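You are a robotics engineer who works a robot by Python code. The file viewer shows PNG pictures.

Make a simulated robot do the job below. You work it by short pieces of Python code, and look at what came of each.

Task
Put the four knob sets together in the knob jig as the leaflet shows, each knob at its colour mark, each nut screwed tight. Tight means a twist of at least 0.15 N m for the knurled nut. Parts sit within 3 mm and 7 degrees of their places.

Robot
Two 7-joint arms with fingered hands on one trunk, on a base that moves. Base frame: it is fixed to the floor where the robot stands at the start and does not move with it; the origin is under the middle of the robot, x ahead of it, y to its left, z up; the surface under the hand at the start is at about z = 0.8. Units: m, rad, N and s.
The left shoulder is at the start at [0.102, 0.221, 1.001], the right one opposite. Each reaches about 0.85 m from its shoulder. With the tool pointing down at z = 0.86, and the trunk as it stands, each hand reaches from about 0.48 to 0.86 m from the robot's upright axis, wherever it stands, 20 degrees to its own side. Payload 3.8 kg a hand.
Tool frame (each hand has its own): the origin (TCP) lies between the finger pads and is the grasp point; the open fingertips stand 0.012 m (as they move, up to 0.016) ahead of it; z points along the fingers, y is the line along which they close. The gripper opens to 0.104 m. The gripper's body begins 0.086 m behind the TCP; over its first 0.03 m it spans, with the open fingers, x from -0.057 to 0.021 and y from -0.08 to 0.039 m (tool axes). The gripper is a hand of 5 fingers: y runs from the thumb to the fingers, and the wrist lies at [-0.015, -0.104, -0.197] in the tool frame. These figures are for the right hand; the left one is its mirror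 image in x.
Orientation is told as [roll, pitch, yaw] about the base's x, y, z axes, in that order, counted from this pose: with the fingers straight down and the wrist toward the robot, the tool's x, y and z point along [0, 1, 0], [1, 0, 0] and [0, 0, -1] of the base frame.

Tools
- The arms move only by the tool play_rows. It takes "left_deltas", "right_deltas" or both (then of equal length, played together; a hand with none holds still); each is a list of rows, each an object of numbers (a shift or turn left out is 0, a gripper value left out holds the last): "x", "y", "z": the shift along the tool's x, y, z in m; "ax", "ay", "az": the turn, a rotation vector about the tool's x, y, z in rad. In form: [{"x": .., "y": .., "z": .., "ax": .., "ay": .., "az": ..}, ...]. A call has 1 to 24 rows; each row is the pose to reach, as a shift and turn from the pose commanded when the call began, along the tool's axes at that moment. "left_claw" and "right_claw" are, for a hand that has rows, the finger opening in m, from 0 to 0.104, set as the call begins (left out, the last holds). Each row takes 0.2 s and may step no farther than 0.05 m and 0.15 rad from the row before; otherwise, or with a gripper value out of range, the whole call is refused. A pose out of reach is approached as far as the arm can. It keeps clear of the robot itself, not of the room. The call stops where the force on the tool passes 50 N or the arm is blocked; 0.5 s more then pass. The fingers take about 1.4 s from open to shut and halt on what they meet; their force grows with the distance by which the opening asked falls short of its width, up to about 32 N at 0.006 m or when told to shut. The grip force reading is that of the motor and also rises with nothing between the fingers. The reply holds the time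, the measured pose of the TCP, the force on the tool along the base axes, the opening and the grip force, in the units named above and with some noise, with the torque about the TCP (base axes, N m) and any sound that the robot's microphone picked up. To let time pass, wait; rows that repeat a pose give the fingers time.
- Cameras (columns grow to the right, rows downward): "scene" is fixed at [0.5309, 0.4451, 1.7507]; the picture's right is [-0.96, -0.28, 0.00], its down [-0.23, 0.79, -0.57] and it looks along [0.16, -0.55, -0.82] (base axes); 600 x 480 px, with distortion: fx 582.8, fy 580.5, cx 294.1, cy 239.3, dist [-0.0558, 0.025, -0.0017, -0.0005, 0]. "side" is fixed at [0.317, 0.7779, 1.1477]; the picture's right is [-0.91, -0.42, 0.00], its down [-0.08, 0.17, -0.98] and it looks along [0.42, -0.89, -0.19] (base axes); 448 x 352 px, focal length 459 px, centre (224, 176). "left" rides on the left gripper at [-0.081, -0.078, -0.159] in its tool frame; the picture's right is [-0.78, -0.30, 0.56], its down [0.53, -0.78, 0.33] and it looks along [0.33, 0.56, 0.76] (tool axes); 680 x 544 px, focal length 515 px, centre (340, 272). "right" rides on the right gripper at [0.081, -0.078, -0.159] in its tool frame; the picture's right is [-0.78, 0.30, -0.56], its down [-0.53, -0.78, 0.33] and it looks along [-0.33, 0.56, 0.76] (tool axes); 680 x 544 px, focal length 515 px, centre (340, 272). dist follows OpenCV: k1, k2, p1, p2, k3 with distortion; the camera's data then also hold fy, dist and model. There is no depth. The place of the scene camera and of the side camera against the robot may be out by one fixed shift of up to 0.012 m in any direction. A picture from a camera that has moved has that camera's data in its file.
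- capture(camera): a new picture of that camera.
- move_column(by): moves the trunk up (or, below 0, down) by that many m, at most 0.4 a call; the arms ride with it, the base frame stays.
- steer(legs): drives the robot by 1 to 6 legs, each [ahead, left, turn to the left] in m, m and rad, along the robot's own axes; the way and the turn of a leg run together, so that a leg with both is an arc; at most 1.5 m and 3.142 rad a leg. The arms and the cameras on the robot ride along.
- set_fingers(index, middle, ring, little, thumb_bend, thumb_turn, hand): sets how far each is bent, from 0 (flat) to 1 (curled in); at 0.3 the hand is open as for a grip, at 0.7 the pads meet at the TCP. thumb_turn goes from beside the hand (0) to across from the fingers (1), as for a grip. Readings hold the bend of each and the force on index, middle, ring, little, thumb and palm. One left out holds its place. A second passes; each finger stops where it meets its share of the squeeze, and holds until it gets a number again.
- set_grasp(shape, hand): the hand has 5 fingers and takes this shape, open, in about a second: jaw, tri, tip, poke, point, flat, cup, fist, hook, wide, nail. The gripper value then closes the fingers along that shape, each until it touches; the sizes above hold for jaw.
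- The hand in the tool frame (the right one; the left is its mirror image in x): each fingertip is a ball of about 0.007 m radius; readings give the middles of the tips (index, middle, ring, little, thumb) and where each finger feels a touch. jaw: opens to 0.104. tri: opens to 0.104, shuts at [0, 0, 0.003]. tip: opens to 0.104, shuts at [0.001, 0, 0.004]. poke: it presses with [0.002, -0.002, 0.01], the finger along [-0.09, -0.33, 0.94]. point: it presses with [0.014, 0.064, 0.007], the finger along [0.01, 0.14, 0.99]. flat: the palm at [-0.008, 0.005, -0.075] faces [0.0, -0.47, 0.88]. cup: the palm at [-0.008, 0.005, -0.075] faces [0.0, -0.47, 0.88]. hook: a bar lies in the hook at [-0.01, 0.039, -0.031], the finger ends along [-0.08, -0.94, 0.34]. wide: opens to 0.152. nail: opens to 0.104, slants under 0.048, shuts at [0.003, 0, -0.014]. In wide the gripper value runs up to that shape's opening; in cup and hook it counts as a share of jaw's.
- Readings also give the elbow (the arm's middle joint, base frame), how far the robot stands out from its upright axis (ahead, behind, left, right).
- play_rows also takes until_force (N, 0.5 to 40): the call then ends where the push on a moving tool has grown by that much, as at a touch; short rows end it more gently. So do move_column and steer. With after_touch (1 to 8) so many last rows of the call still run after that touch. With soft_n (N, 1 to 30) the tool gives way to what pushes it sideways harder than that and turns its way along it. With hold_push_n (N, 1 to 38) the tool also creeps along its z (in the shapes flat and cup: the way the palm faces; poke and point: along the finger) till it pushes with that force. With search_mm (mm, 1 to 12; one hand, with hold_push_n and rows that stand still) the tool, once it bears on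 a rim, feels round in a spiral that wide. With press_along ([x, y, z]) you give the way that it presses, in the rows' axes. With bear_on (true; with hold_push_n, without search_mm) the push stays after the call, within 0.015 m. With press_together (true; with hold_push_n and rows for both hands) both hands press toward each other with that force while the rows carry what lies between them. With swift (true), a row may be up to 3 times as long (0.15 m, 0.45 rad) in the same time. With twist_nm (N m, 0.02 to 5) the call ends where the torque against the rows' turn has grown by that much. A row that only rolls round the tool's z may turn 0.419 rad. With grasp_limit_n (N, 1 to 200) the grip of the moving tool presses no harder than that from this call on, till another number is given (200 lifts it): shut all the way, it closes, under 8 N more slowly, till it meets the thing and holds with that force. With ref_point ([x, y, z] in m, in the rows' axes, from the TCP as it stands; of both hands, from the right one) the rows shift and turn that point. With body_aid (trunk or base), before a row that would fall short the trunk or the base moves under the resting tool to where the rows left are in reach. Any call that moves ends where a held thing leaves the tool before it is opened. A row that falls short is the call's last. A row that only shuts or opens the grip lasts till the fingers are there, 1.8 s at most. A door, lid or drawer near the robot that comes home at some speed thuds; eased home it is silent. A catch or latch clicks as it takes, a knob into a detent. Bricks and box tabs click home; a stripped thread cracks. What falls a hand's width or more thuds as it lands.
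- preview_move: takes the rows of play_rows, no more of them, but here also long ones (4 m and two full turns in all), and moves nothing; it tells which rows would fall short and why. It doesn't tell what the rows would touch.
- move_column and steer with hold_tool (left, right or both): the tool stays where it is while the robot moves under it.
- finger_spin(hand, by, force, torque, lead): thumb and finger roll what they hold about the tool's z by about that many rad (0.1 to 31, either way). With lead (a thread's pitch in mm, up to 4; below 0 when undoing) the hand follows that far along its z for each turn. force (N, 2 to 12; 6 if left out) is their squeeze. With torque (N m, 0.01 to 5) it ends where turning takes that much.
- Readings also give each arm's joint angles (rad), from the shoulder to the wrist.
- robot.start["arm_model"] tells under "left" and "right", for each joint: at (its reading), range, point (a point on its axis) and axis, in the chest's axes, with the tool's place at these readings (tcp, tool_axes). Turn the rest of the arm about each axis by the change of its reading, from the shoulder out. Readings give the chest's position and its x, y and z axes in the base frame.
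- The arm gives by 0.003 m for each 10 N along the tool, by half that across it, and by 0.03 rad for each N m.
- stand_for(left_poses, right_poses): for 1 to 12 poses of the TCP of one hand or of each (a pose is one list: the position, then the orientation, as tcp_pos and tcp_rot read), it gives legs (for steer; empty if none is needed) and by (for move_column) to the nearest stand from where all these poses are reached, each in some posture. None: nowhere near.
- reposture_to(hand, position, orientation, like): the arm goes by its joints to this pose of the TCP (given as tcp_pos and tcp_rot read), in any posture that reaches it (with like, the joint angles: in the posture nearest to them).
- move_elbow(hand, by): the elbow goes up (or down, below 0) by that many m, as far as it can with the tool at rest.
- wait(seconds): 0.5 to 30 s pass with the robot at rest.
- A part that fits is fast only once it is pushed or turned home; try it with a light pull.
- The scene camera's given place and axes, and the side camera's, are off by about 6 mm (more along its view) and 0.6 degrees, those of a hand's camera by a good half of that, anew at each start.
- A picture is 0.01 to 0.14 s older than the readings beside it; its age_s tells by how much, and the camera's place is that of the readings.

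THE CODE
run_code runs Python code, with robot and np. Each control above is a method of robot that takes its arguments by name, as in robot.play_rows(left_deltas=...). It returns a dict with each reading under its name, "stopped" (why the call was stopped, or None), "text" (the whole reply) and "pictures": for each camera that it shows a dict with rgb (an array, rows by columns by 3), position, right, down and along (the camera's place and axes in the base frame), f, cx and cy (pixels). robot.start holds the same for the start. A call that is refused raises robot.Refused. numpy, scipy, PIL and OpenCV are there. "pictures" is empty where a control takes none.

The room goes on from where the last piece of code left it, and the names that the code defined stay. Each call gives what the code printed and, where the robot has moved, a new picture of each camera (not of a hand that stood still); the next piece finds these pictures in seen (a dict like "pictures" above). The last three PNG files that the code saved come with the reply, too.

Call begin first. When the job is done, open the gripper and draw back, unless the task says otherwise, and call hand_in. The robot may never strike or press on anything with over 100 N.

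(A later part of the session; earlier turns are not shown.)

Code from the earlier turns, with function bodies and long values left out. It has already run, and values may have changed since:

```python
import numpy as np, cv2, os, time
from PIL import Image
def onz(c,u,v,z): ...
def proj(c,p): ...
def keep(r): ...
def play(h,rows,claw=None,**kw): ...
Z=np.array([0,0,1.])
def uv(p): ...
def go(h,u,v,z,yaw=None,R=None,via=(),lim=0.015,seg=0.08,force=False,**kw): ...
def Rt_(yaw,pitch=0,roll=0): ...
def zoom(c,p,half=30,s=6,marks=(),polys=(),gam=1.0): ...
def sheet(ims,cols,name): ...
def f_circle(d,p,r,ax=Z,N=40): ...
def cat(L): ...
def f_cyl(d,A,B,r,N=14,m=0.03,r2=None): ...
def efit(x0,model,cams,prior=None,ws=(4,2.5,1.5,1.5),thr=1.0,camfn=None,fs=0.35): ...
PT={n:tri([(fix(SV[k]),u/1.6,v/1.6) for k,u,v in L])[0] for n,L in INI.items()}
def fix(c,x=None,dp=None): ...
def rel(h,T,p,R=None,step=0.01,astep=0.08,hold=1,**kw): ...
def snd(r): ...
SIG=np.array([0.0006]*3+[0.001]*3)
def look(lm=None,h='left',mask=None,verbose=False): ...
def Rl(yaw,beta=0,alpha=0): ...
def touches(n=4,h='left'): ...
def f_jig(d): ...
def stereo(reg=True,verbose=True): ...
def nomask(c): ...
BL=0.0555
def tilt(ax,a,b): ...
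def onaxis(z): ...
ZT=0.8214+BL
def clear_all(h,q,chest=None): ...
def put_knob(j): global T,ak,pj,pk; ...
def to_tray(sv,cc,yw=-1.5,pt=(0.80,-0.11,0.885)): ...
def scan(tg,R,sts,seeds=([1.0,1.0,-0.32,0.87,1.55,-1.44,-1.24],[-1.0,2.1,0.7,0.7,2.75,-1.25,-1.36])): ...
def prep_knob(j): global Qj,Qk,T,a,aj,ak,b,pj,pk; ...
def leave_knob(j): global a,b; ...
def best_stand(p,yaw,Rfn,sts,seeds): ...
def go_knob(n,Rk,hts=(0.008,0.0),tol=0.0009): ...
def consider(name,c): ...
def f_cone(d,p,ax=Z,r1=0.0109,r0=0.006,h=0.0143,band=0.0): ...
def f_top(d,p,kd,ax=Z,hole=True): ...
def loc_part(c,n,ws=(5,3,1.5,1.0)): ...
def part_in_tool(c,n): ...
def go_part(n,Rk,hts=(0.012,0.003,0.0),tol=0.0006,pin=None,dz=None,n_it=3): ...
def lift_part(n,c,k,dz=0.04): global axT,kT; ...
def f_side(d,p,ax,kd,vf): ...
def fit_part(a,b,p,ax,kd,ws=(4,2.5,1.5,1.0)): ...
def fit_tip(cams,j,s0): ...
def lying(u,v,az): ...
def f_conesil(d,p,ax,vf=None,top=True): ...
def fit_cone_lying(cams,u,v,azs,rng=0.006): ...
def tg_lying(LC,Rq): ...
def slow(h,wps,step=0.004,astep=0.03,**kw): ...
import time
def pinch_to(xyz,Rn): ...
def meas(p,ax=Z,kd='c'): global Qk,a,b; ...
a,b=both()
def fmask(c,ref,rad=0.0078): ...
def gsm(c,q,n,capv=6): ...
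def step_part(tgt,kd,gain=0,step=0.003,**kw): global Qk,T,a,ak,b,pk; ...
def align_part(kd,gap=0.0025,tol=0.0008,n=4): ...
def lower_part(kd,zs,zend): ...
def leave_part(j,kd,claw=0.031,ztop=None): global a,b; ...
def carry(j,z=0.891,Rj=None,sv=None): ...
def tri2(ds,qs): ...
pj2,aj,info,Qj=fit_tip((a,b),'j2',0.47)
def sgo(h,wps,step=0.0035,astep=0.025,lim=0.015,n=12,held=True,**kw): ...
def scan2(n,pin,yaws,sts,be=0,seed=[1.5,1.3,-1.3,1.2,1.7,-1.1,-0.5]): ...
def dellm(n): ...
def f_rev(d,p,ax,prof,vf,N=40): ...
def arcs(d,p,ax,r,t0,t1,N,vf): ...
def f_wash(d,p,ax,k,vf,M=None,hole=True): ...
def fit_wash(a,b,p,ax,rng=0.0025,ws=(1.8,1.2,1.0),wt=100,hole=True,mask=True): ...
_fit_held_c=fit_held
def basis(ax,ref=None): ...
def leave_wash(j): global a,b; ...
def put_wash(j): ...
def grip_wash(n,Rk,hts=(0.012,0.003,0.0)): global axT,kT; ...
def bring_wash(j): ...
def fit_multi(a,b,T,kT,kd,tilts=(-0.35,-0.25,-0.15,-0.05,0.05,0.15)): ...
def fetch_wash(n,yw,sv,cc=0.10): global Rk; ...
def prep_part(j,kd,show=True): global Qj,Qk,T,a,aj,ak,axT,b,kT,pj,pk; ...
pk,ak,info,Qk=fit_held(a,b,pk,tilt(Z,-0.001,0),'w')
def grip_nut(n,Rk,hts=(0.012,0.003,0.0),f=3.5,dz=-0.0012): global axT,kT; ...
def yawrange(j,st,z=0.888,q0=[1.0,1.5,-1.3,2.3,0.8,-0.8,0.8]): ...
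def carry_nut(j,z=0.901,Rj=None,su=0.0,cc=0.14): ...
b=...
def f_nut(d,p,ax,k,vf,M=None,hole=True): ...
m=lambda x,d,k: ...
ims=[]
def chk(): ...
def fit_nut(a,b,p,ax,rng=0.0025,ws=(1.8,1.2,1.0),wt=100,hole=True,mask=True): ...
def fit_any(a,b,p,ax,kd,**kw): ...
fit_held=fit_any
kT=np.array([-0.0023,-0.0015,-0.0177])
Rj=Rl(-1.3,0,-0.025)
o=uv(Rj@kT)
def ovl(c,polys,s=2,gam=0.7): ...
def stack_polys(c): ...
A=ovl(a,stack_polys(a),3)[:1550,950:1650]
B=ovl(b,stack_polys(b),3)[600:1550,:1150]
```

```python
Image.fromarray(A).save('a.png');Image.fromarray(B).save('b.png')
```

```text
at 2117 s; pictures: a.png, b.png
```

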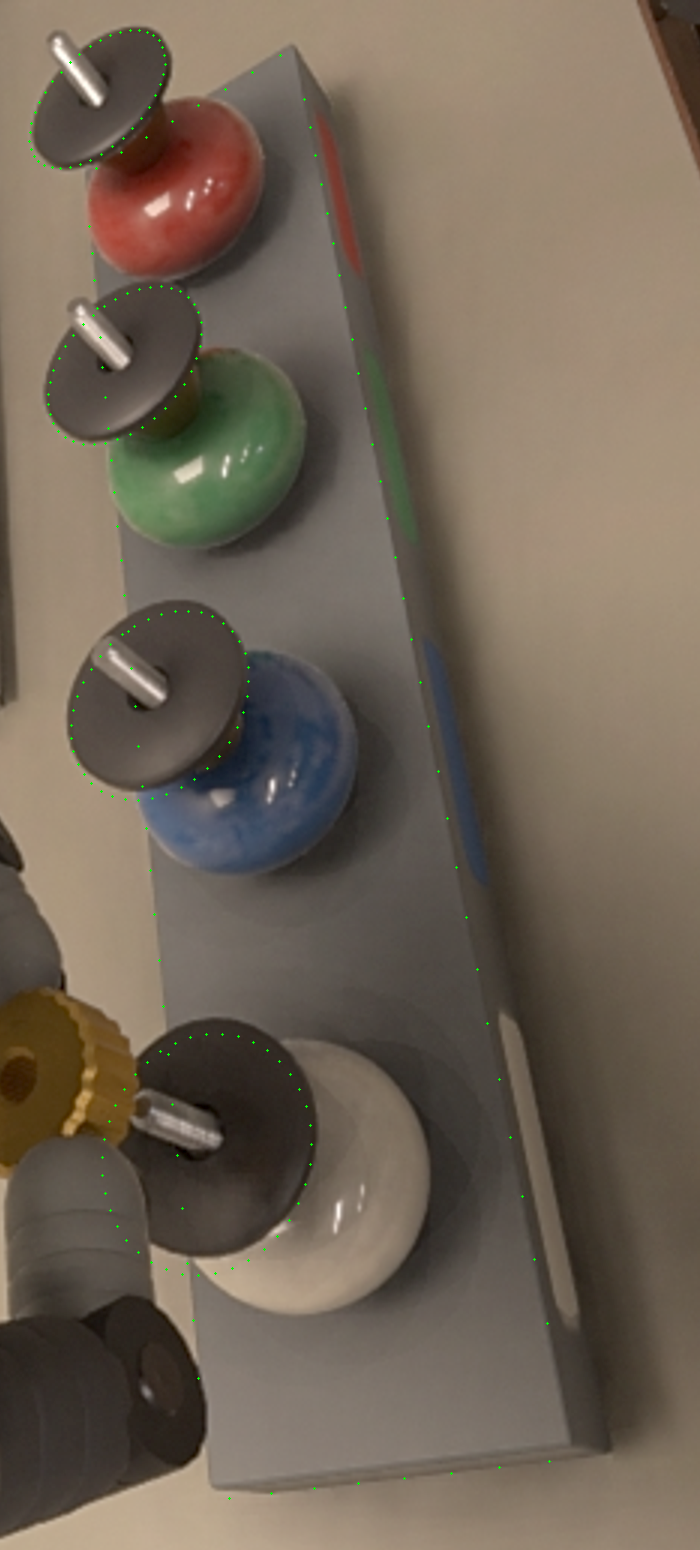

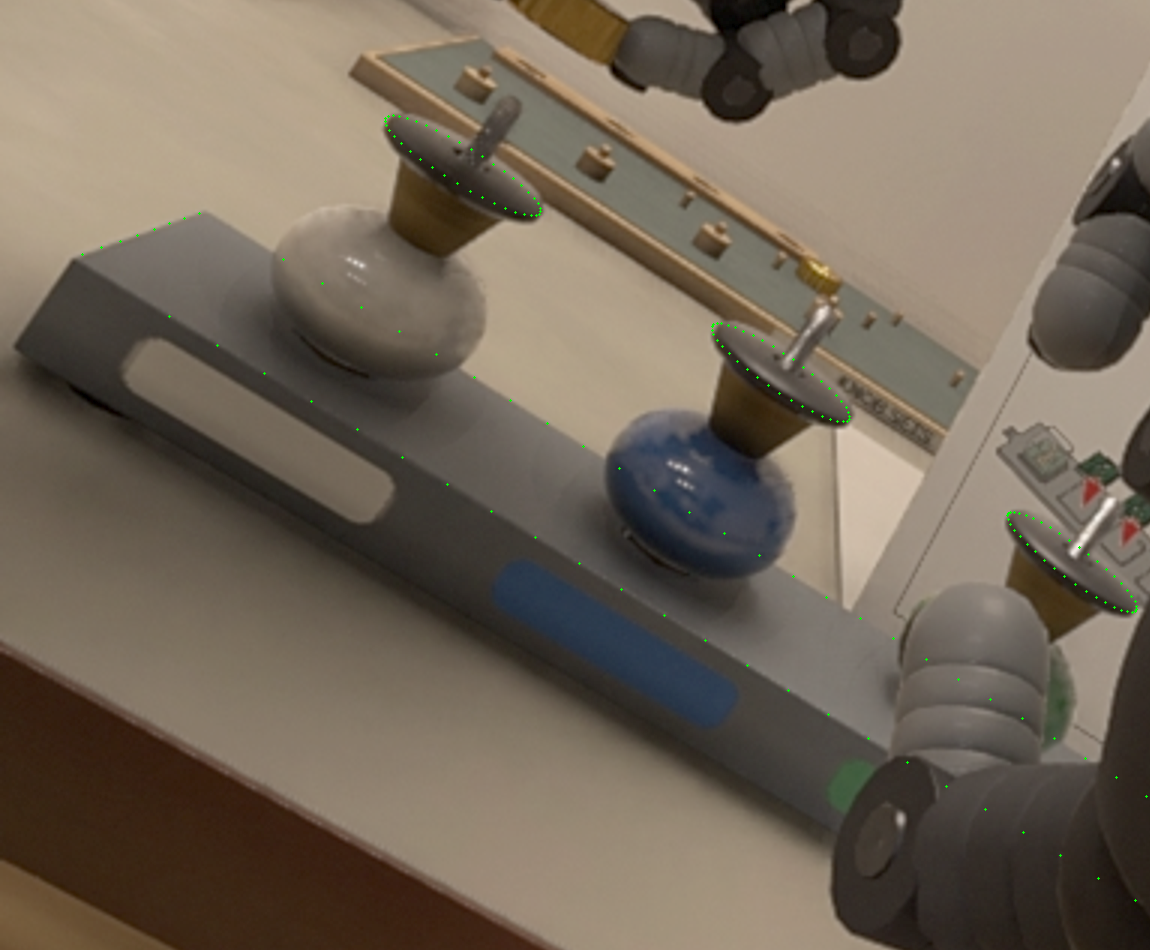

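```python
WPOS={j:np.r_[PT[j][:2],0.8600] for j in ('j1','j2','j3','j4')}
WPROF=[(0.0155,0),(0.016,0.0006),(0.016,0.0024),(0.0155,0.003)]
def f_jig2(d,cam,W=None):
    W=W or WPOS;q,n=f_jig(d)
    if cam=='left':keep_=np.r_[8:38,46:76];q,n=q[keep_],n[keep_]
    return cat([(q,n)]+[f_rev(d,W[j],Z,WPROF,(WPOS[j],Z),N=28) for j in W])
def regjig(c,verbose=True,ws=(4,2,1.2)):
    x,info,sd=efit(np.zeros(6),lambda x,d,k:f_jig2(d,c['cam']),[c],camfn=lambda x,c,k:fix(c,None,x),prior=lambda x:0.3*x/SIG,ws=ws,thr=1.0)
    c['dp']=x
    if verbose:print('  reg',c['cam'],np.round(x*1000,1),info)
def joint_reg(a,b):
    js=list(WPOS)
    def W(x):return {j:WPOS[j]+np.r_[x[12+2*i:14+2*i],0] for i,j in enumerate(js)}
    x0=np.r_[a['dp'],b['dp'],np.zeros(8)]
    x,info,sd=efit(x0,lambda x,d,k:f_jig2(d,('left','right')[k],W(x)),[a,b],camfn=lambda x,c,k:fix(c,None,x[6*k:6*k+6]),prior=lambda x:np.r_[0.3*x[:6]/SIG,0.3*x[6:12]/SIG,x[12:]*400],ws=(2.5,1.2))
    a['dp']=x[:6];b['dp']=x[6:12];WPOS.update(W(x));print('  joint',np.round(x[:12]*1000,1),info,{j:np.round(uv(WPOS[j]-PT[j])[:2]*1000,1).tolist() for j in js})
def fit_tip(cams,j,s0):
    p0=np.r_[WPOS[j][:2],0.8214];cs=[nomask(c) for c in cams]
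    def m(x,d,k):
        p=p0+np.r_[x[:2],0];ax=tilt(Z,x[2],x[3]);return f_cyl(d,p+ax*BL*s0,p+ax*BL*0.965,0.0023,N=12)
    x,info,sd=efit(np.zeros(4),m,cs,ws=(2.2,1.2,1.0),prior=lambda x:x*np.array([500,500,3000,3000]))
    p=p0+np.r_[x[:2],0];ax=tilt(Z,x[2],x[3]);return p+ax*BL,ax,info,[m(x,fix(c),k)[0] for k,c in enumerate(cs)]
t0=time.time();regjig(a);regjig(b);joint_reg(a,b);print(time.time()-t0)
T=fix(a)['T'];pk,ak,info,Qk=fit_held(a,b,T[0]+T[1]@np.array([-0.0015,-0.0015,-0.0175]),ak,'n');kT=T[1].T@(pk-T[0]);axT=T[1].T@ak
print(uv(pk),uv(ak),info,kT,axT)
pj,aj,info,Qj=fit_tip((a,b),'j1',0.80);print(uv(pj),info)
PW=[f_rev(fix(c),WPOS['j1'],Z,WPROF,(WPOS['j1'],Z))[0] for c in (a,b)]
sheet([zoom(b,pk-Z*0.018,half=52,s=8,gam=0.7,polys=[Qk[1],Qj[1],PW[1]]),zoom(a,pk-Z*0.02,half=69,s=6,gam=0.7,polys=[Qk[0],Qj[0],PW[0]])],2,'a.png')
```

```text
reg left [ 0.1  1.5 -0.2 -0.5  0.7 -0.4] [(133, 172, 0.32)]
  reg right [ 1.   0.5 -1.4  0.1  0.6  0.3] [(98, 188, 0.5)]
  joint [ 0.   2.   0.1 -0.4  0.5 -0.2  0.8  0.6 -1.3 -0.3  1.   0.4] [(148, 172, 0.16), (99, 188, 0.41)] {'j1': [-0.1, 0.4], 'j2': [1.0, -0.1], 'j3': [0.8, -0.1], 'j4': [-0.5, 0.5]}
8.27424955368042
[ 0.4778 -0.0485  0.9011] [ 0.0485 -0.0042  0.9988] [(39, 62, 0.25), (29, 44, 0.24), 0.8] [ 0.0002  0.0005 -0.0153] [ 0.0453  0.0389 -0.9982]
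[ 0.4759 -0.0495  0.8769] [(22, 24, 0.31), (24, 24, 0.19)]
at 2117 s; pictures: a.png
```

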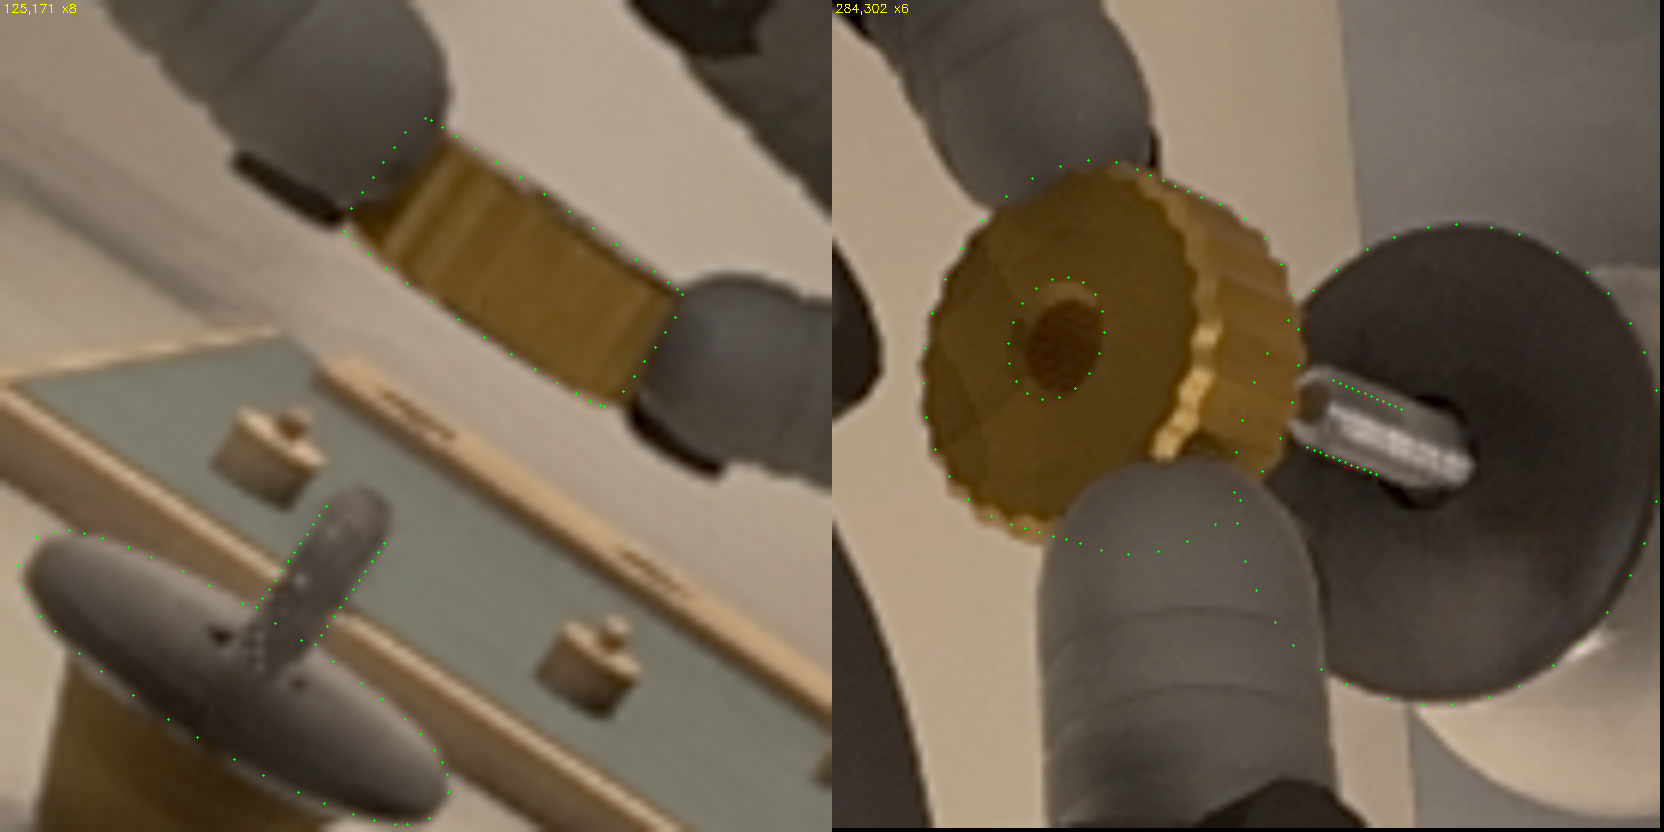

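```python
js=list(WPOS)
def prof_of(x):
    r,c_,e,t=0.016+x[0],0.001+x[1],0.001+x[2],0.003+x[3];return [(r-c_,0),(r,e),(r,t-e),(r-c_,t)]
def mm(x,d,k):
    q,n=f_jig(d)
    if k==0:kp=np.r_[8:38,46:76];q,n=q[kp],n[kp]
    return cat([(q,n)]+[f_rev(d,WPOS[j]+np.r_[x[12+2*i:14+2*i],x[24]],Z,prof_of(x[20:24]),(WPOS[j],Z),N=28) for i,j in enumerate(js)])
x0=np.r_[a['dp'],b['dp'],np.zeros(13)]
x,info,sd=efit(x0,mm,[a,b],camfn=lambda x,c,k:fix(c,None,x[6*k:6*k+6]),prior=lambda x:np.r_[0.3*x[:6]/SIG,0.3*x[6:12]/SIG,x[12:20]*400,x[20:]*200],ws=(2.0,1.2))
print(np.round(x*1000,2),info,np.round(sd[20:]*1000,2),prof_of(x[20:24]))
```

```text
[-0.25  0.84  0.01 -0.24  0.54  0.1   0.06  0.22 -0.47 -0.06  0.83  0.09 -0.77 -0.7  -0.62 -0.34 -0.52 -0.03 -0.41  0.4  -0.14  0.24 -0.12  0.76  0.48] [(145, 172, 0.15), (99, 188, 0.19)] [0.05 0.25 0.12 0.2  0.14] [(np.float64(0.014623637174576239), 0), (np.float64(0.01585970611600121), np.float64(0.0008815108051989604)), (np.float64(0.01585970611600121), np.float64(0.002882392505501056)), (np.float64(0.014623637174576239), np.float64(0.0037639033107000164))]
at 2117 s; pictures: none, as the robot has not moved
```

```python
WPROF=prof_of(x[20:24]);WPOS={j:WPOS[j]+np.r_[x[12+2*i:14+2*i],x[24]] for i,j in enumerate(js)}
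def f_jig2(d,cam,W=None):
    W=W or WPOS;q,n=f_jig(d)
    if cam=='left':keep_=np.r_[8:38,46:76];q,n=q[keep_],n[keep_]
    return cat([(q,n)]+[f_rev(d,W[j],Z,WPROF,(WPOS[j],Z),N=24) for j in W])
TH=np.linspace(0,2*np.pi,96,endpoint=False)
def fit_nut(a,b,p,ax,rng=0.0025,ws=(1.8,1.2,1.0),wt=100,hole=True,mask=True):
    """side view gives height and tilt, top view the place"""
    cs=[fmask(a,a),fmask(b,a)] if mask else [nomask(a),nomask(b)];ds=[fix(c) for c in cs];vf=(p,ax)
    mod=lambda pp,aa,d,k:f_nut(d,pp,aa,k,vf,hole=hole and k==0)
    g=np.arange(-rng,rng+1e-6,0.00025);sc=[gsm(cs[1],*mod(p+Z*dz,ax,ds[1],1)) for dz in g];z=p[2]+g[int(np.argmax(sc))]
    q,n=mod(p,ax,ds[0],0);m_=max(2.5,rng*3000);g=np.arange(-m_,m_+1e-6,0.5)
    sc=np.array([[gsm(cs[0],q+[dx,dy],n) for dy in g] for dx in g]);i,j=np.unravel_index(sc.argmax(),sc.shape)
    p1=onz(ds[0],*(proj(ds[0],p)+[g[i],g[j]]),z)
    m=lambda x,d,k:mod(p1+x[:3],tilt(ax,x[3],x[4]),d,k)
    x,info,sd=efit(np.zeros(5),m,cs,ws=ws,prior=lambda x:x*np.array([30,30,30,wt,wt]));info.append(0.0)
    return p1+x[:3],tilt(ax,x[3],x[4]),info,[m(x,d,k)[0] for k,d in enumerate(ds)]
def show_nut(name='a.png',dz=0.018):
    PW=[f_rev(fix(c),WPOS[JJ],Z,WPROF,(WPOS[JJ],Z))[0] for c in (a,b)]
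    sheet([zoom(b,pk-Z*dz,half=52,s=8,gam=0.7,polys=[Qk[1],PW[1]],marks=[pj]),zoom(a,pk-Z*dz,half=69,s=6,gam=0.7,polys=[Qk[0],PW[0]],marks=[pj])],2,name)
JJ='j1';kT=np.array([-0.0004,0.0,-0.0163])
t0=time.time();prep_part('j1','n',show=False);print(time.time()-t0,axT);show_nut()
```

```text
reg left [-0.3  0.9  0.1 -0.3  0.3 -0. ] [(132, 156, 0.17)]
  reg right [ 0.2  0.3 -0.6  0.2  0.5  0.1] [(89, 172, 0.2)]
part [ 0.4771 -0.0493  0.9019] [ 0.044 -0.019  0.999] [(38, 62, 0.31), (30, 44, 0.16), 0.0] [ -0.2   0.2 -16.1]
rod tip [ 0.4749 -0.05    0.8769] [ 0.001 -0.     1.   ] [(18, 24, 0.3), (24, 24, 0.24)]
every row is in reach [1.127, 1.796, -1.342, 2.353, 1.089, -0.639, 0.525]
12.950469255447388 [ 0.0376  0.0515 -0.998 ]
at 2117 s; pictures: scene, side, a.png
```

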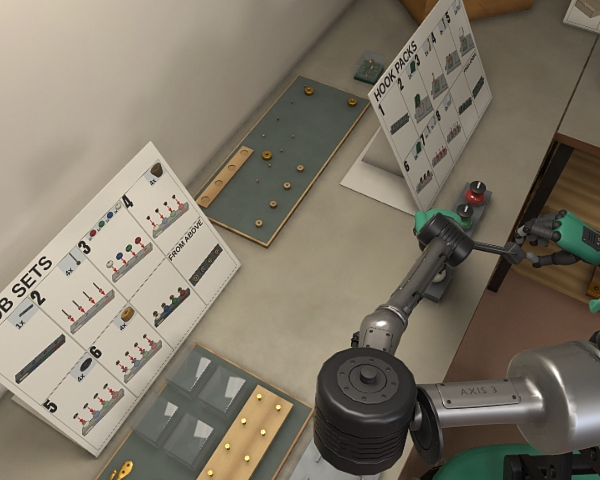

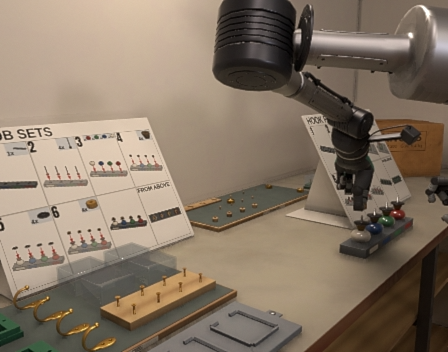

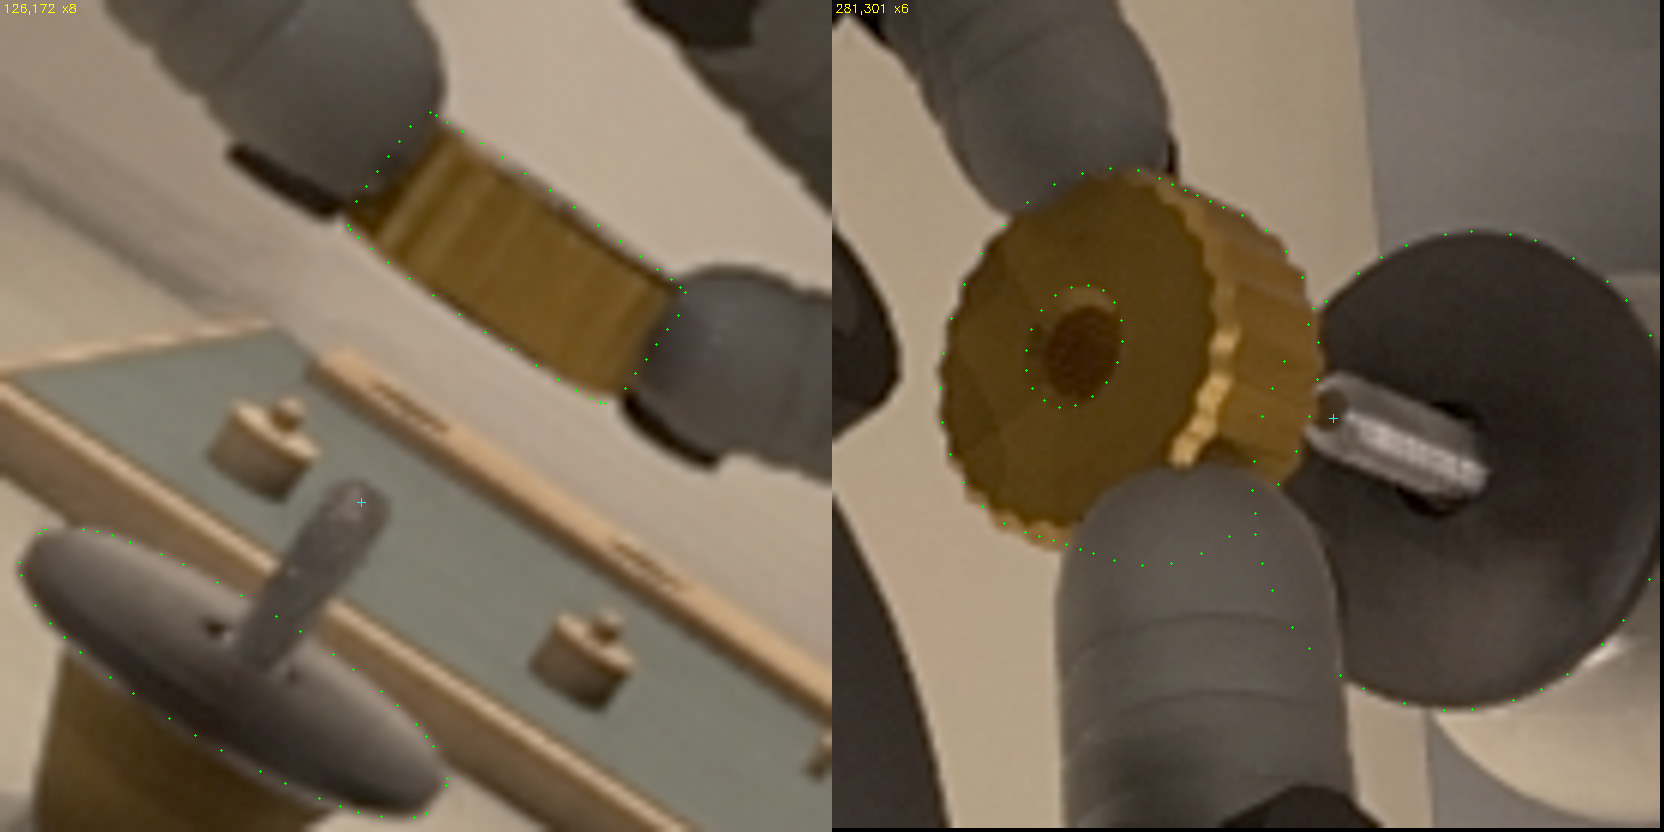

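```python
ok=align_part('n',gap=0.003,tol=0.0006);print(ok)
show_nut('a.png',0.01)
if ok:
    r=step_part(onaxis(ZT+0.010-0.004),'n',step=0.0005,until_force=1.5);touches(2)
    show_nut('b.png',0.008)
```

```text
F [0.0, -0.8, -0.2] bottom-axis [-0.6 -0.3] top z 0.8905 axis [0.025 0.   ] [(40, 62, 0.33), (28, 44, 0.19), 0.0] in tool [ -0.4  -0.  -16.6]
  F [-0.4, -0.2, -0.9] bottom-axis [ 0.4 -0.3] top z 0.8896 axis [ 0.007 -0.003] [(39, 62, 0.4), (29, 44, 0.23), 0.0] in tool [ -0.4   0.  -16.4]
True
  F [0.3, 0.1, -0.1] bottom-axis [-0.6  0.6] top z 0.8834 axis [-0.002 -0.016] [(42, 62, 0.44), (23, 44, 0.3), 0.0] in tool [ -0.7  -0.2 -16.8]
  touch [[-0.4, 10.7, -13.1], [-1.0, -12.2, -14.2]] ff 3.6 3.6 w 0.0165 tips [[-3.9, 14.7, -13.2], [-2.6, -17.9, -14.8]] F [ 0.06  0.14 -0.25] z 0.8672
at 2126 s; pictures: scene, left, side, a.png, b.png
```

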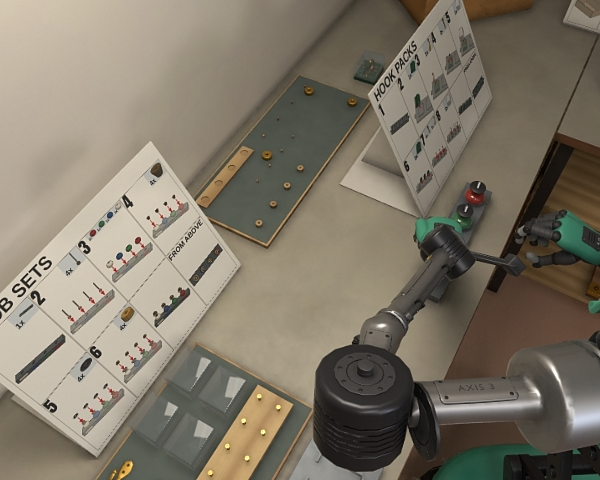

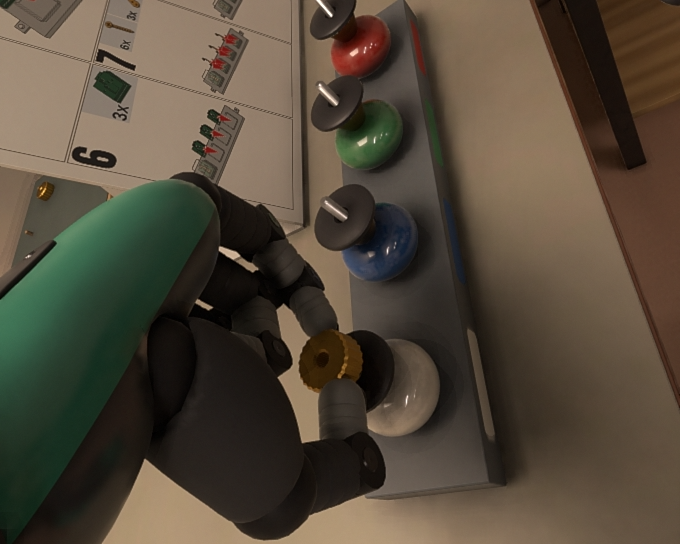

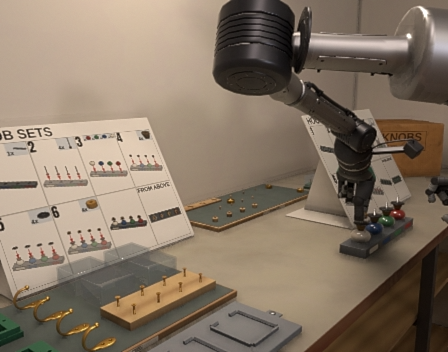

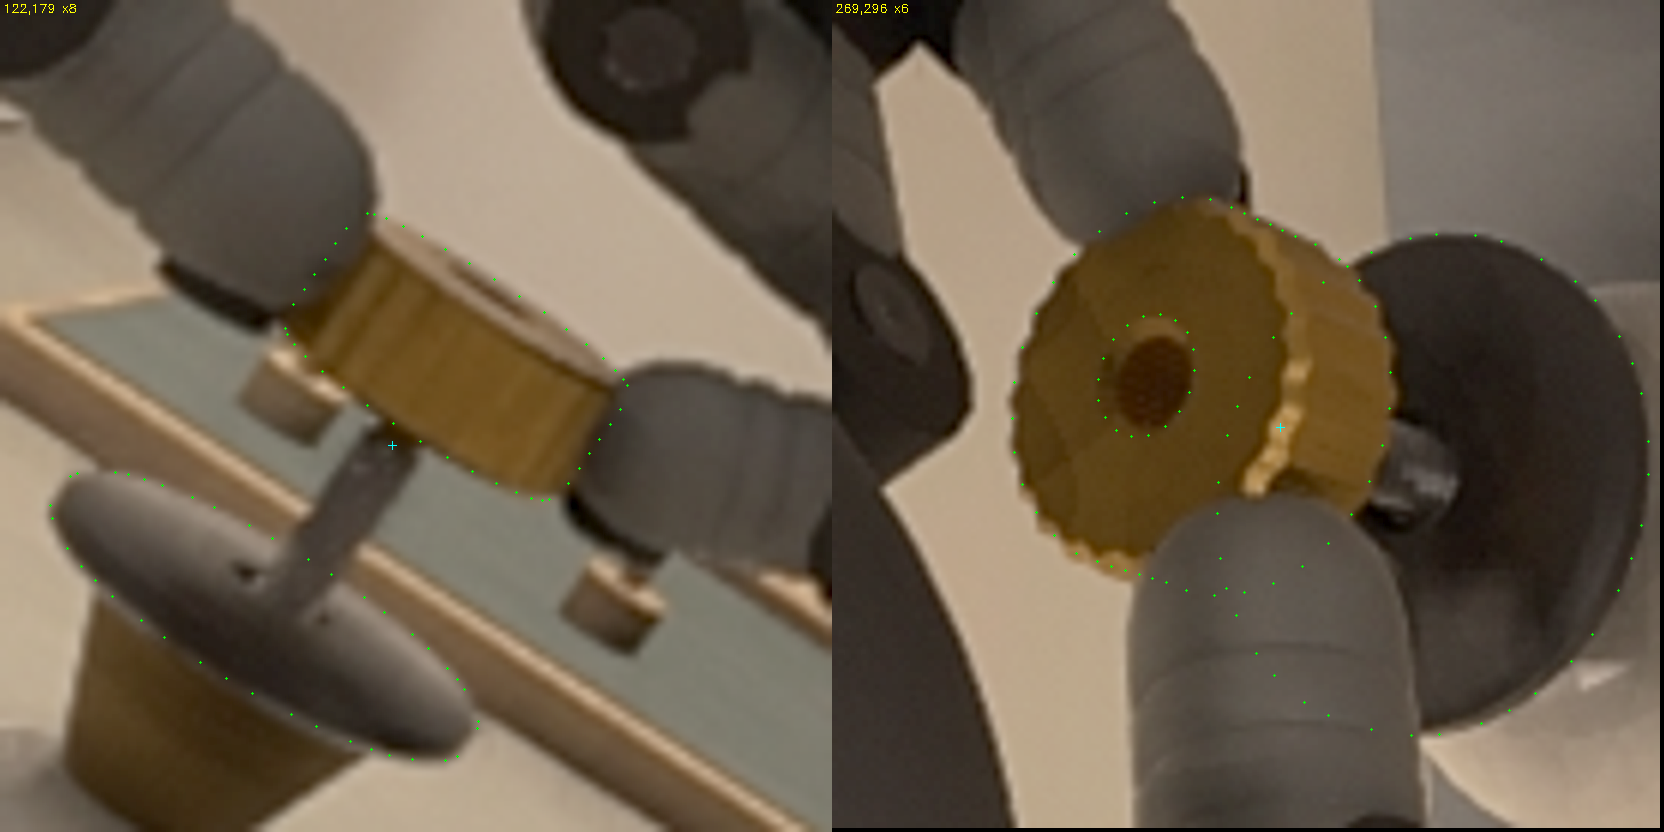

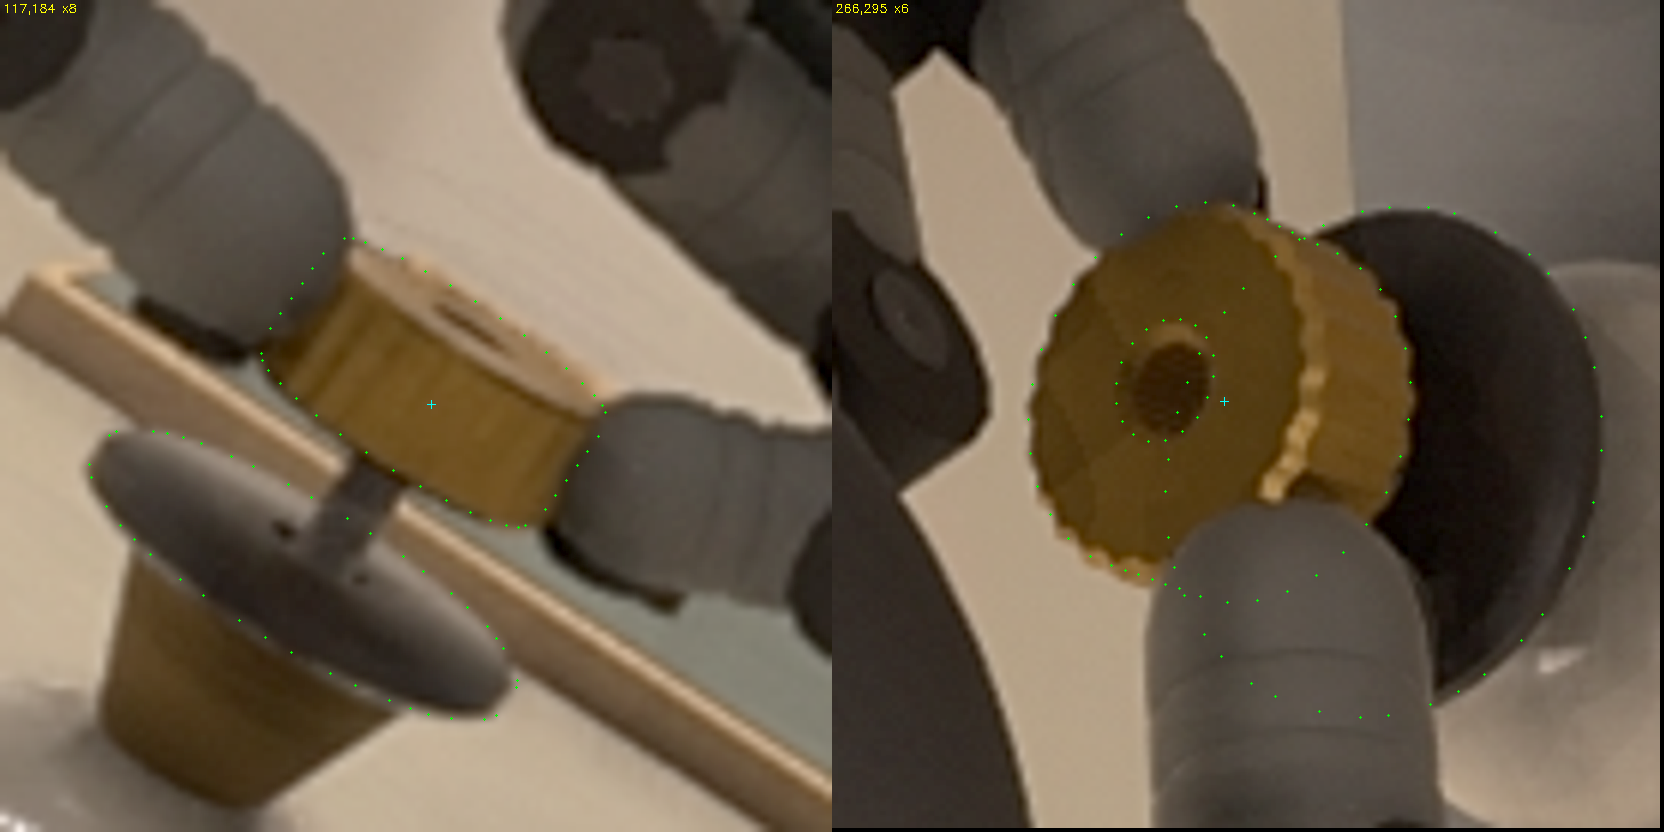

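```python
r=step_part(onaxis(0.8765),'n',step=0.0005,until_force=1.5);touches(2)
show_nut('a.png',0.008)
```

```text
STOP stopped in row 15 (left hand): the force on the tool changed by as much as was asked; the commanded pose now lies on the row's line, as far along as the tool got
  F [-0.8, 0.0, 0.7] bottom-axis [ 0.5 -0.2] top z 0.8777 axis [ 0.019 -0.002] [(39, 62, 0.3), (29, 44, 0.38), 0.0] in tool [ -0.3   0.1 -16.9]
  touch [[-1.0, 10.1, -13.1], [-1.0, -11.5, -15.3]] ff 3.9 3.8 w 0.0167 tips [[-3.9, 14.7, -13.2], [-2.6, -17.9, -14.8]] F [-0.53  0.05  1.21] z 0.8603
at 2131 s; pictures: scene, left, side, a.png
```

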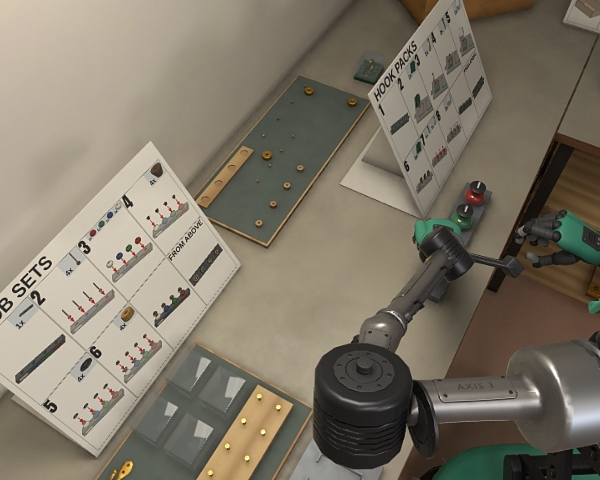

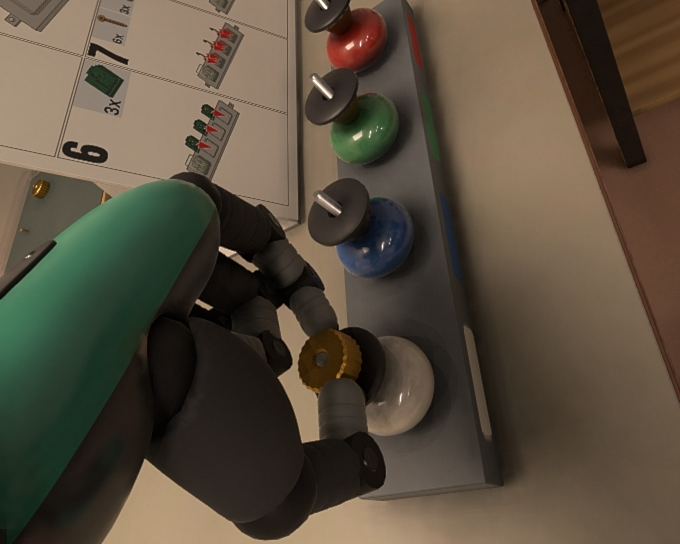

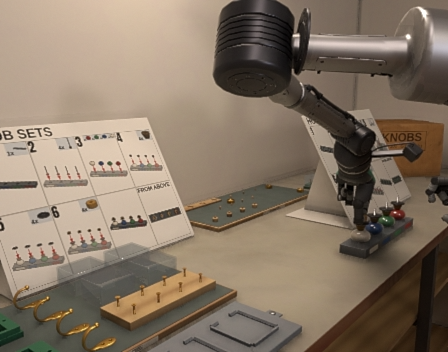

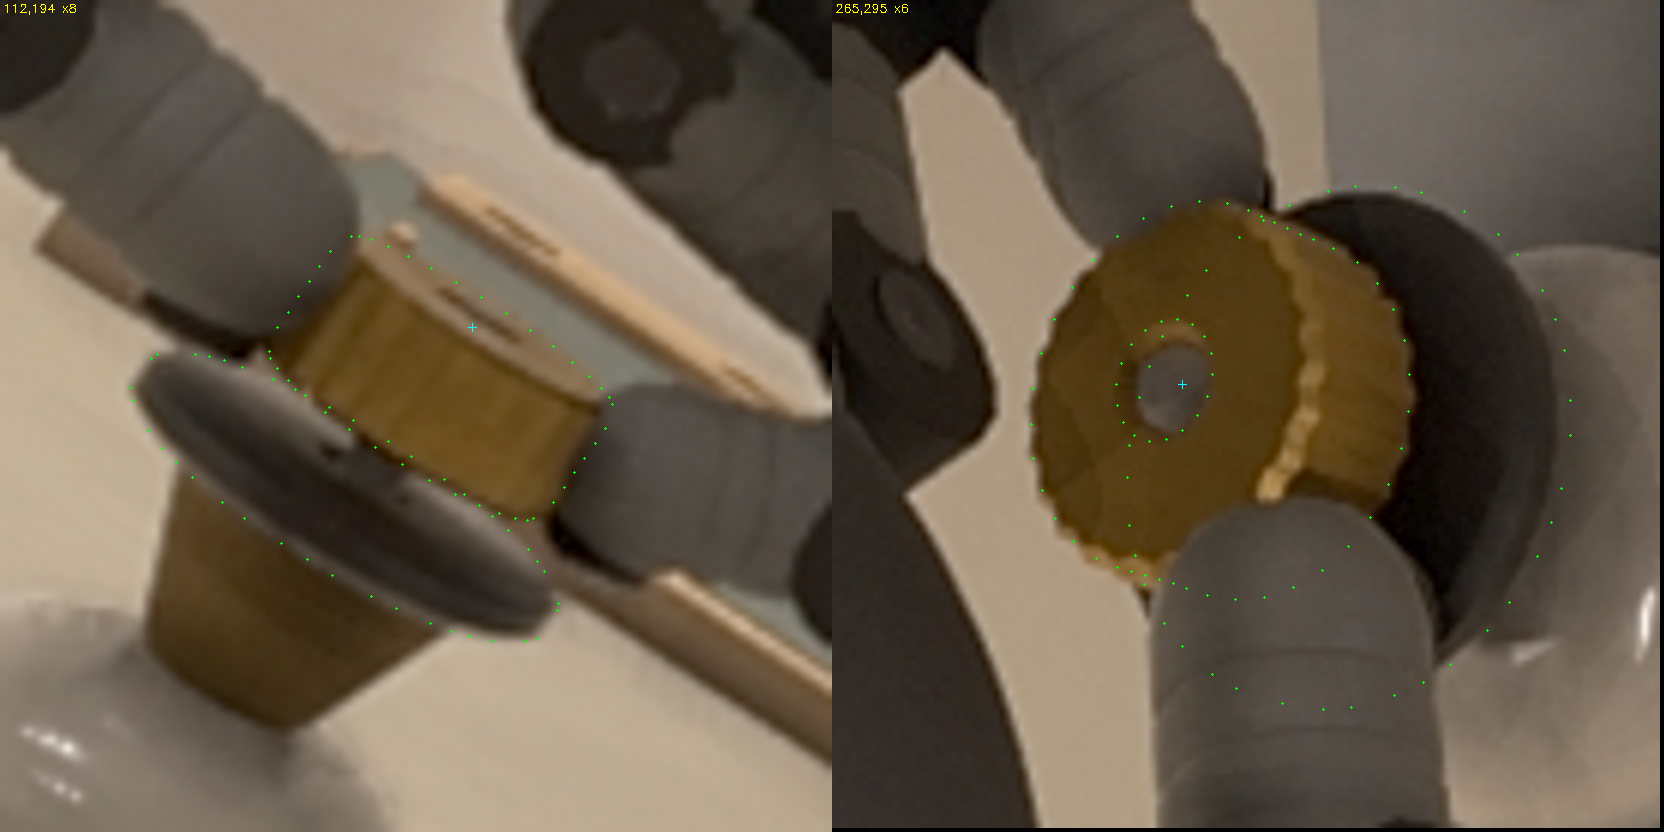

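```python
def meas_nut(p0=None,show=None,held=True):
    global a,b,T,pk,ak,Qk
    a,b=stereo(verbose=False);T=fix(a)['T']
    pk,ak,info,Qk=fit_nut(a,b,pk if p0 is None else p0,Z,rng=0.0015,wt=300,hole=False)
    print('  nut',np.round(uv(pk-PT[JJ])[:2]*1000,1),'top z',round(pk[2],4),'axis',np.round(uv(ak)[:2],3),info[:2],'in tool',np.round(T[1].T@(pk-T[0])*1000,1))
    if show:show_nut(show,0.008)
r=play('left',[{}]*3,claw=0.029);snd(r)
meas_nut()
SP=np.array([-0.0022,-0.0006,-0.0158]);Rs=Rl(-1.3,0,-0.025)
r=rel('left',T,pk-Rs@SP,Rs,step=0.001,until_force=1.5);meas_nut(show='a.png')
r=keep(robot.finger_spin(hand='left',by=6.3,force=5,torque=0.08,lead=0.8));print(r['text'])
meas_nut(show='b.png')
```

```text
nut [-0.7 -0.7] top z 0.8778 axis [-0.019 -0.   ] [(37, 44, 0.27), (43, 44, 0.32)] in tool [ -1.8  -0.6 -17.2]
  nut [-0.6 -0.8] top z 0.8778 axis [-0.013  0.004] [(36, 44, 0.29), (44, 44, 0.3)] in tool [ -2.3  -1.  -15.9]
time_s: 2162.8
left_tcp_pos: [0.4498, -0.166, 0.8623]
left_tcp_rot: [-0.001, -0.026, -1.546]
left_force: [-0.3, -0.2, 0.3]
left_mean force: [-0.11, 0.25, 0.23]
left_moment: [0.02, 0.0, 0.01]
left_width: 0.024
left_finger_force: 0.1
left_shape: nail
left_bend: [0.71, 0.94, 0.96, 0.97, 0.5, 1.0]
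left_finger forces: [0.0, 0.0, 0.0, 0.1, 0.0, 0.1]
left_fingertips: [[-0.0029, 0.0205, -0.0135], [0.008, -0.0025, -0.0495], [0.0243, -0.0061, -0.0569], [0.0353, -0.0084, -0.0626], [-0.0034, -0.0203, -0.0156]]
left_joint angles: [1.091, 1.765, -1.384, 2.33, 0.976, -0.59, 0.597]
left_elbow: [0.5293, 0.244, 1.1836]
right_tcp_pos: [0.3161, -0.2191, 0.8872]
right_tcp_rot: [0.004, -0.904, -0.1]
right_force: [0.6, 0.8, -0.1]
right_mean force: [0.01, -0.09, 0.06]
right_moment: [-0.01, 0.03, -0.04]
right_width: 0.0296
right_finger_force: 0.1
right_shape: nail
right_bend: [0.7, 0.93, 0.95, 0.96, 0.5, 1.0]
right_finger forces: [0.0, 0.0, 0.1, 0.0, 0.1, 0.1]
right_fingertips: [[0.002, 0.0222, -0.0127], [-0.0073, -0.0046, -0.0463], [-0.0257, -0.0066, -0.0558], [-0.0364, -0.0085, -0.0616], [0.002, -0.0227, -0.0153]]
right_joint angles: [1.079, 0.538, -1.642, 1.876, 1.93, 0.297, -0.965]
right_elbow: [-0.2234, -0.2384, 1.0036]
trunk travel left (down, up): [-0.239, 0.218]
robot x, y, heading: [0.0329, 0.1162, -1.273]
stands out: [0.451, 0.342, 0.58, 0.405]
chest position: [0.032, 0.1093, 1.1669]
chest axes: [[0.2935, -0.9477, -0.1253], [0.9552, 0.2958, -0.0001], [0.0372, -0.1196, 0.9921]]
fingers rolled: 6.318
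strokes: 13
  nut [-0.8 -0.5] top z 0.877 axis [0.018 0.014] [(35, 44, 0.32), (44, 44, 0.27)] in tool [ -2.6  -1.  -14.3]
at 2163 s; pictures: scene, left, side, a.png, b.png
```

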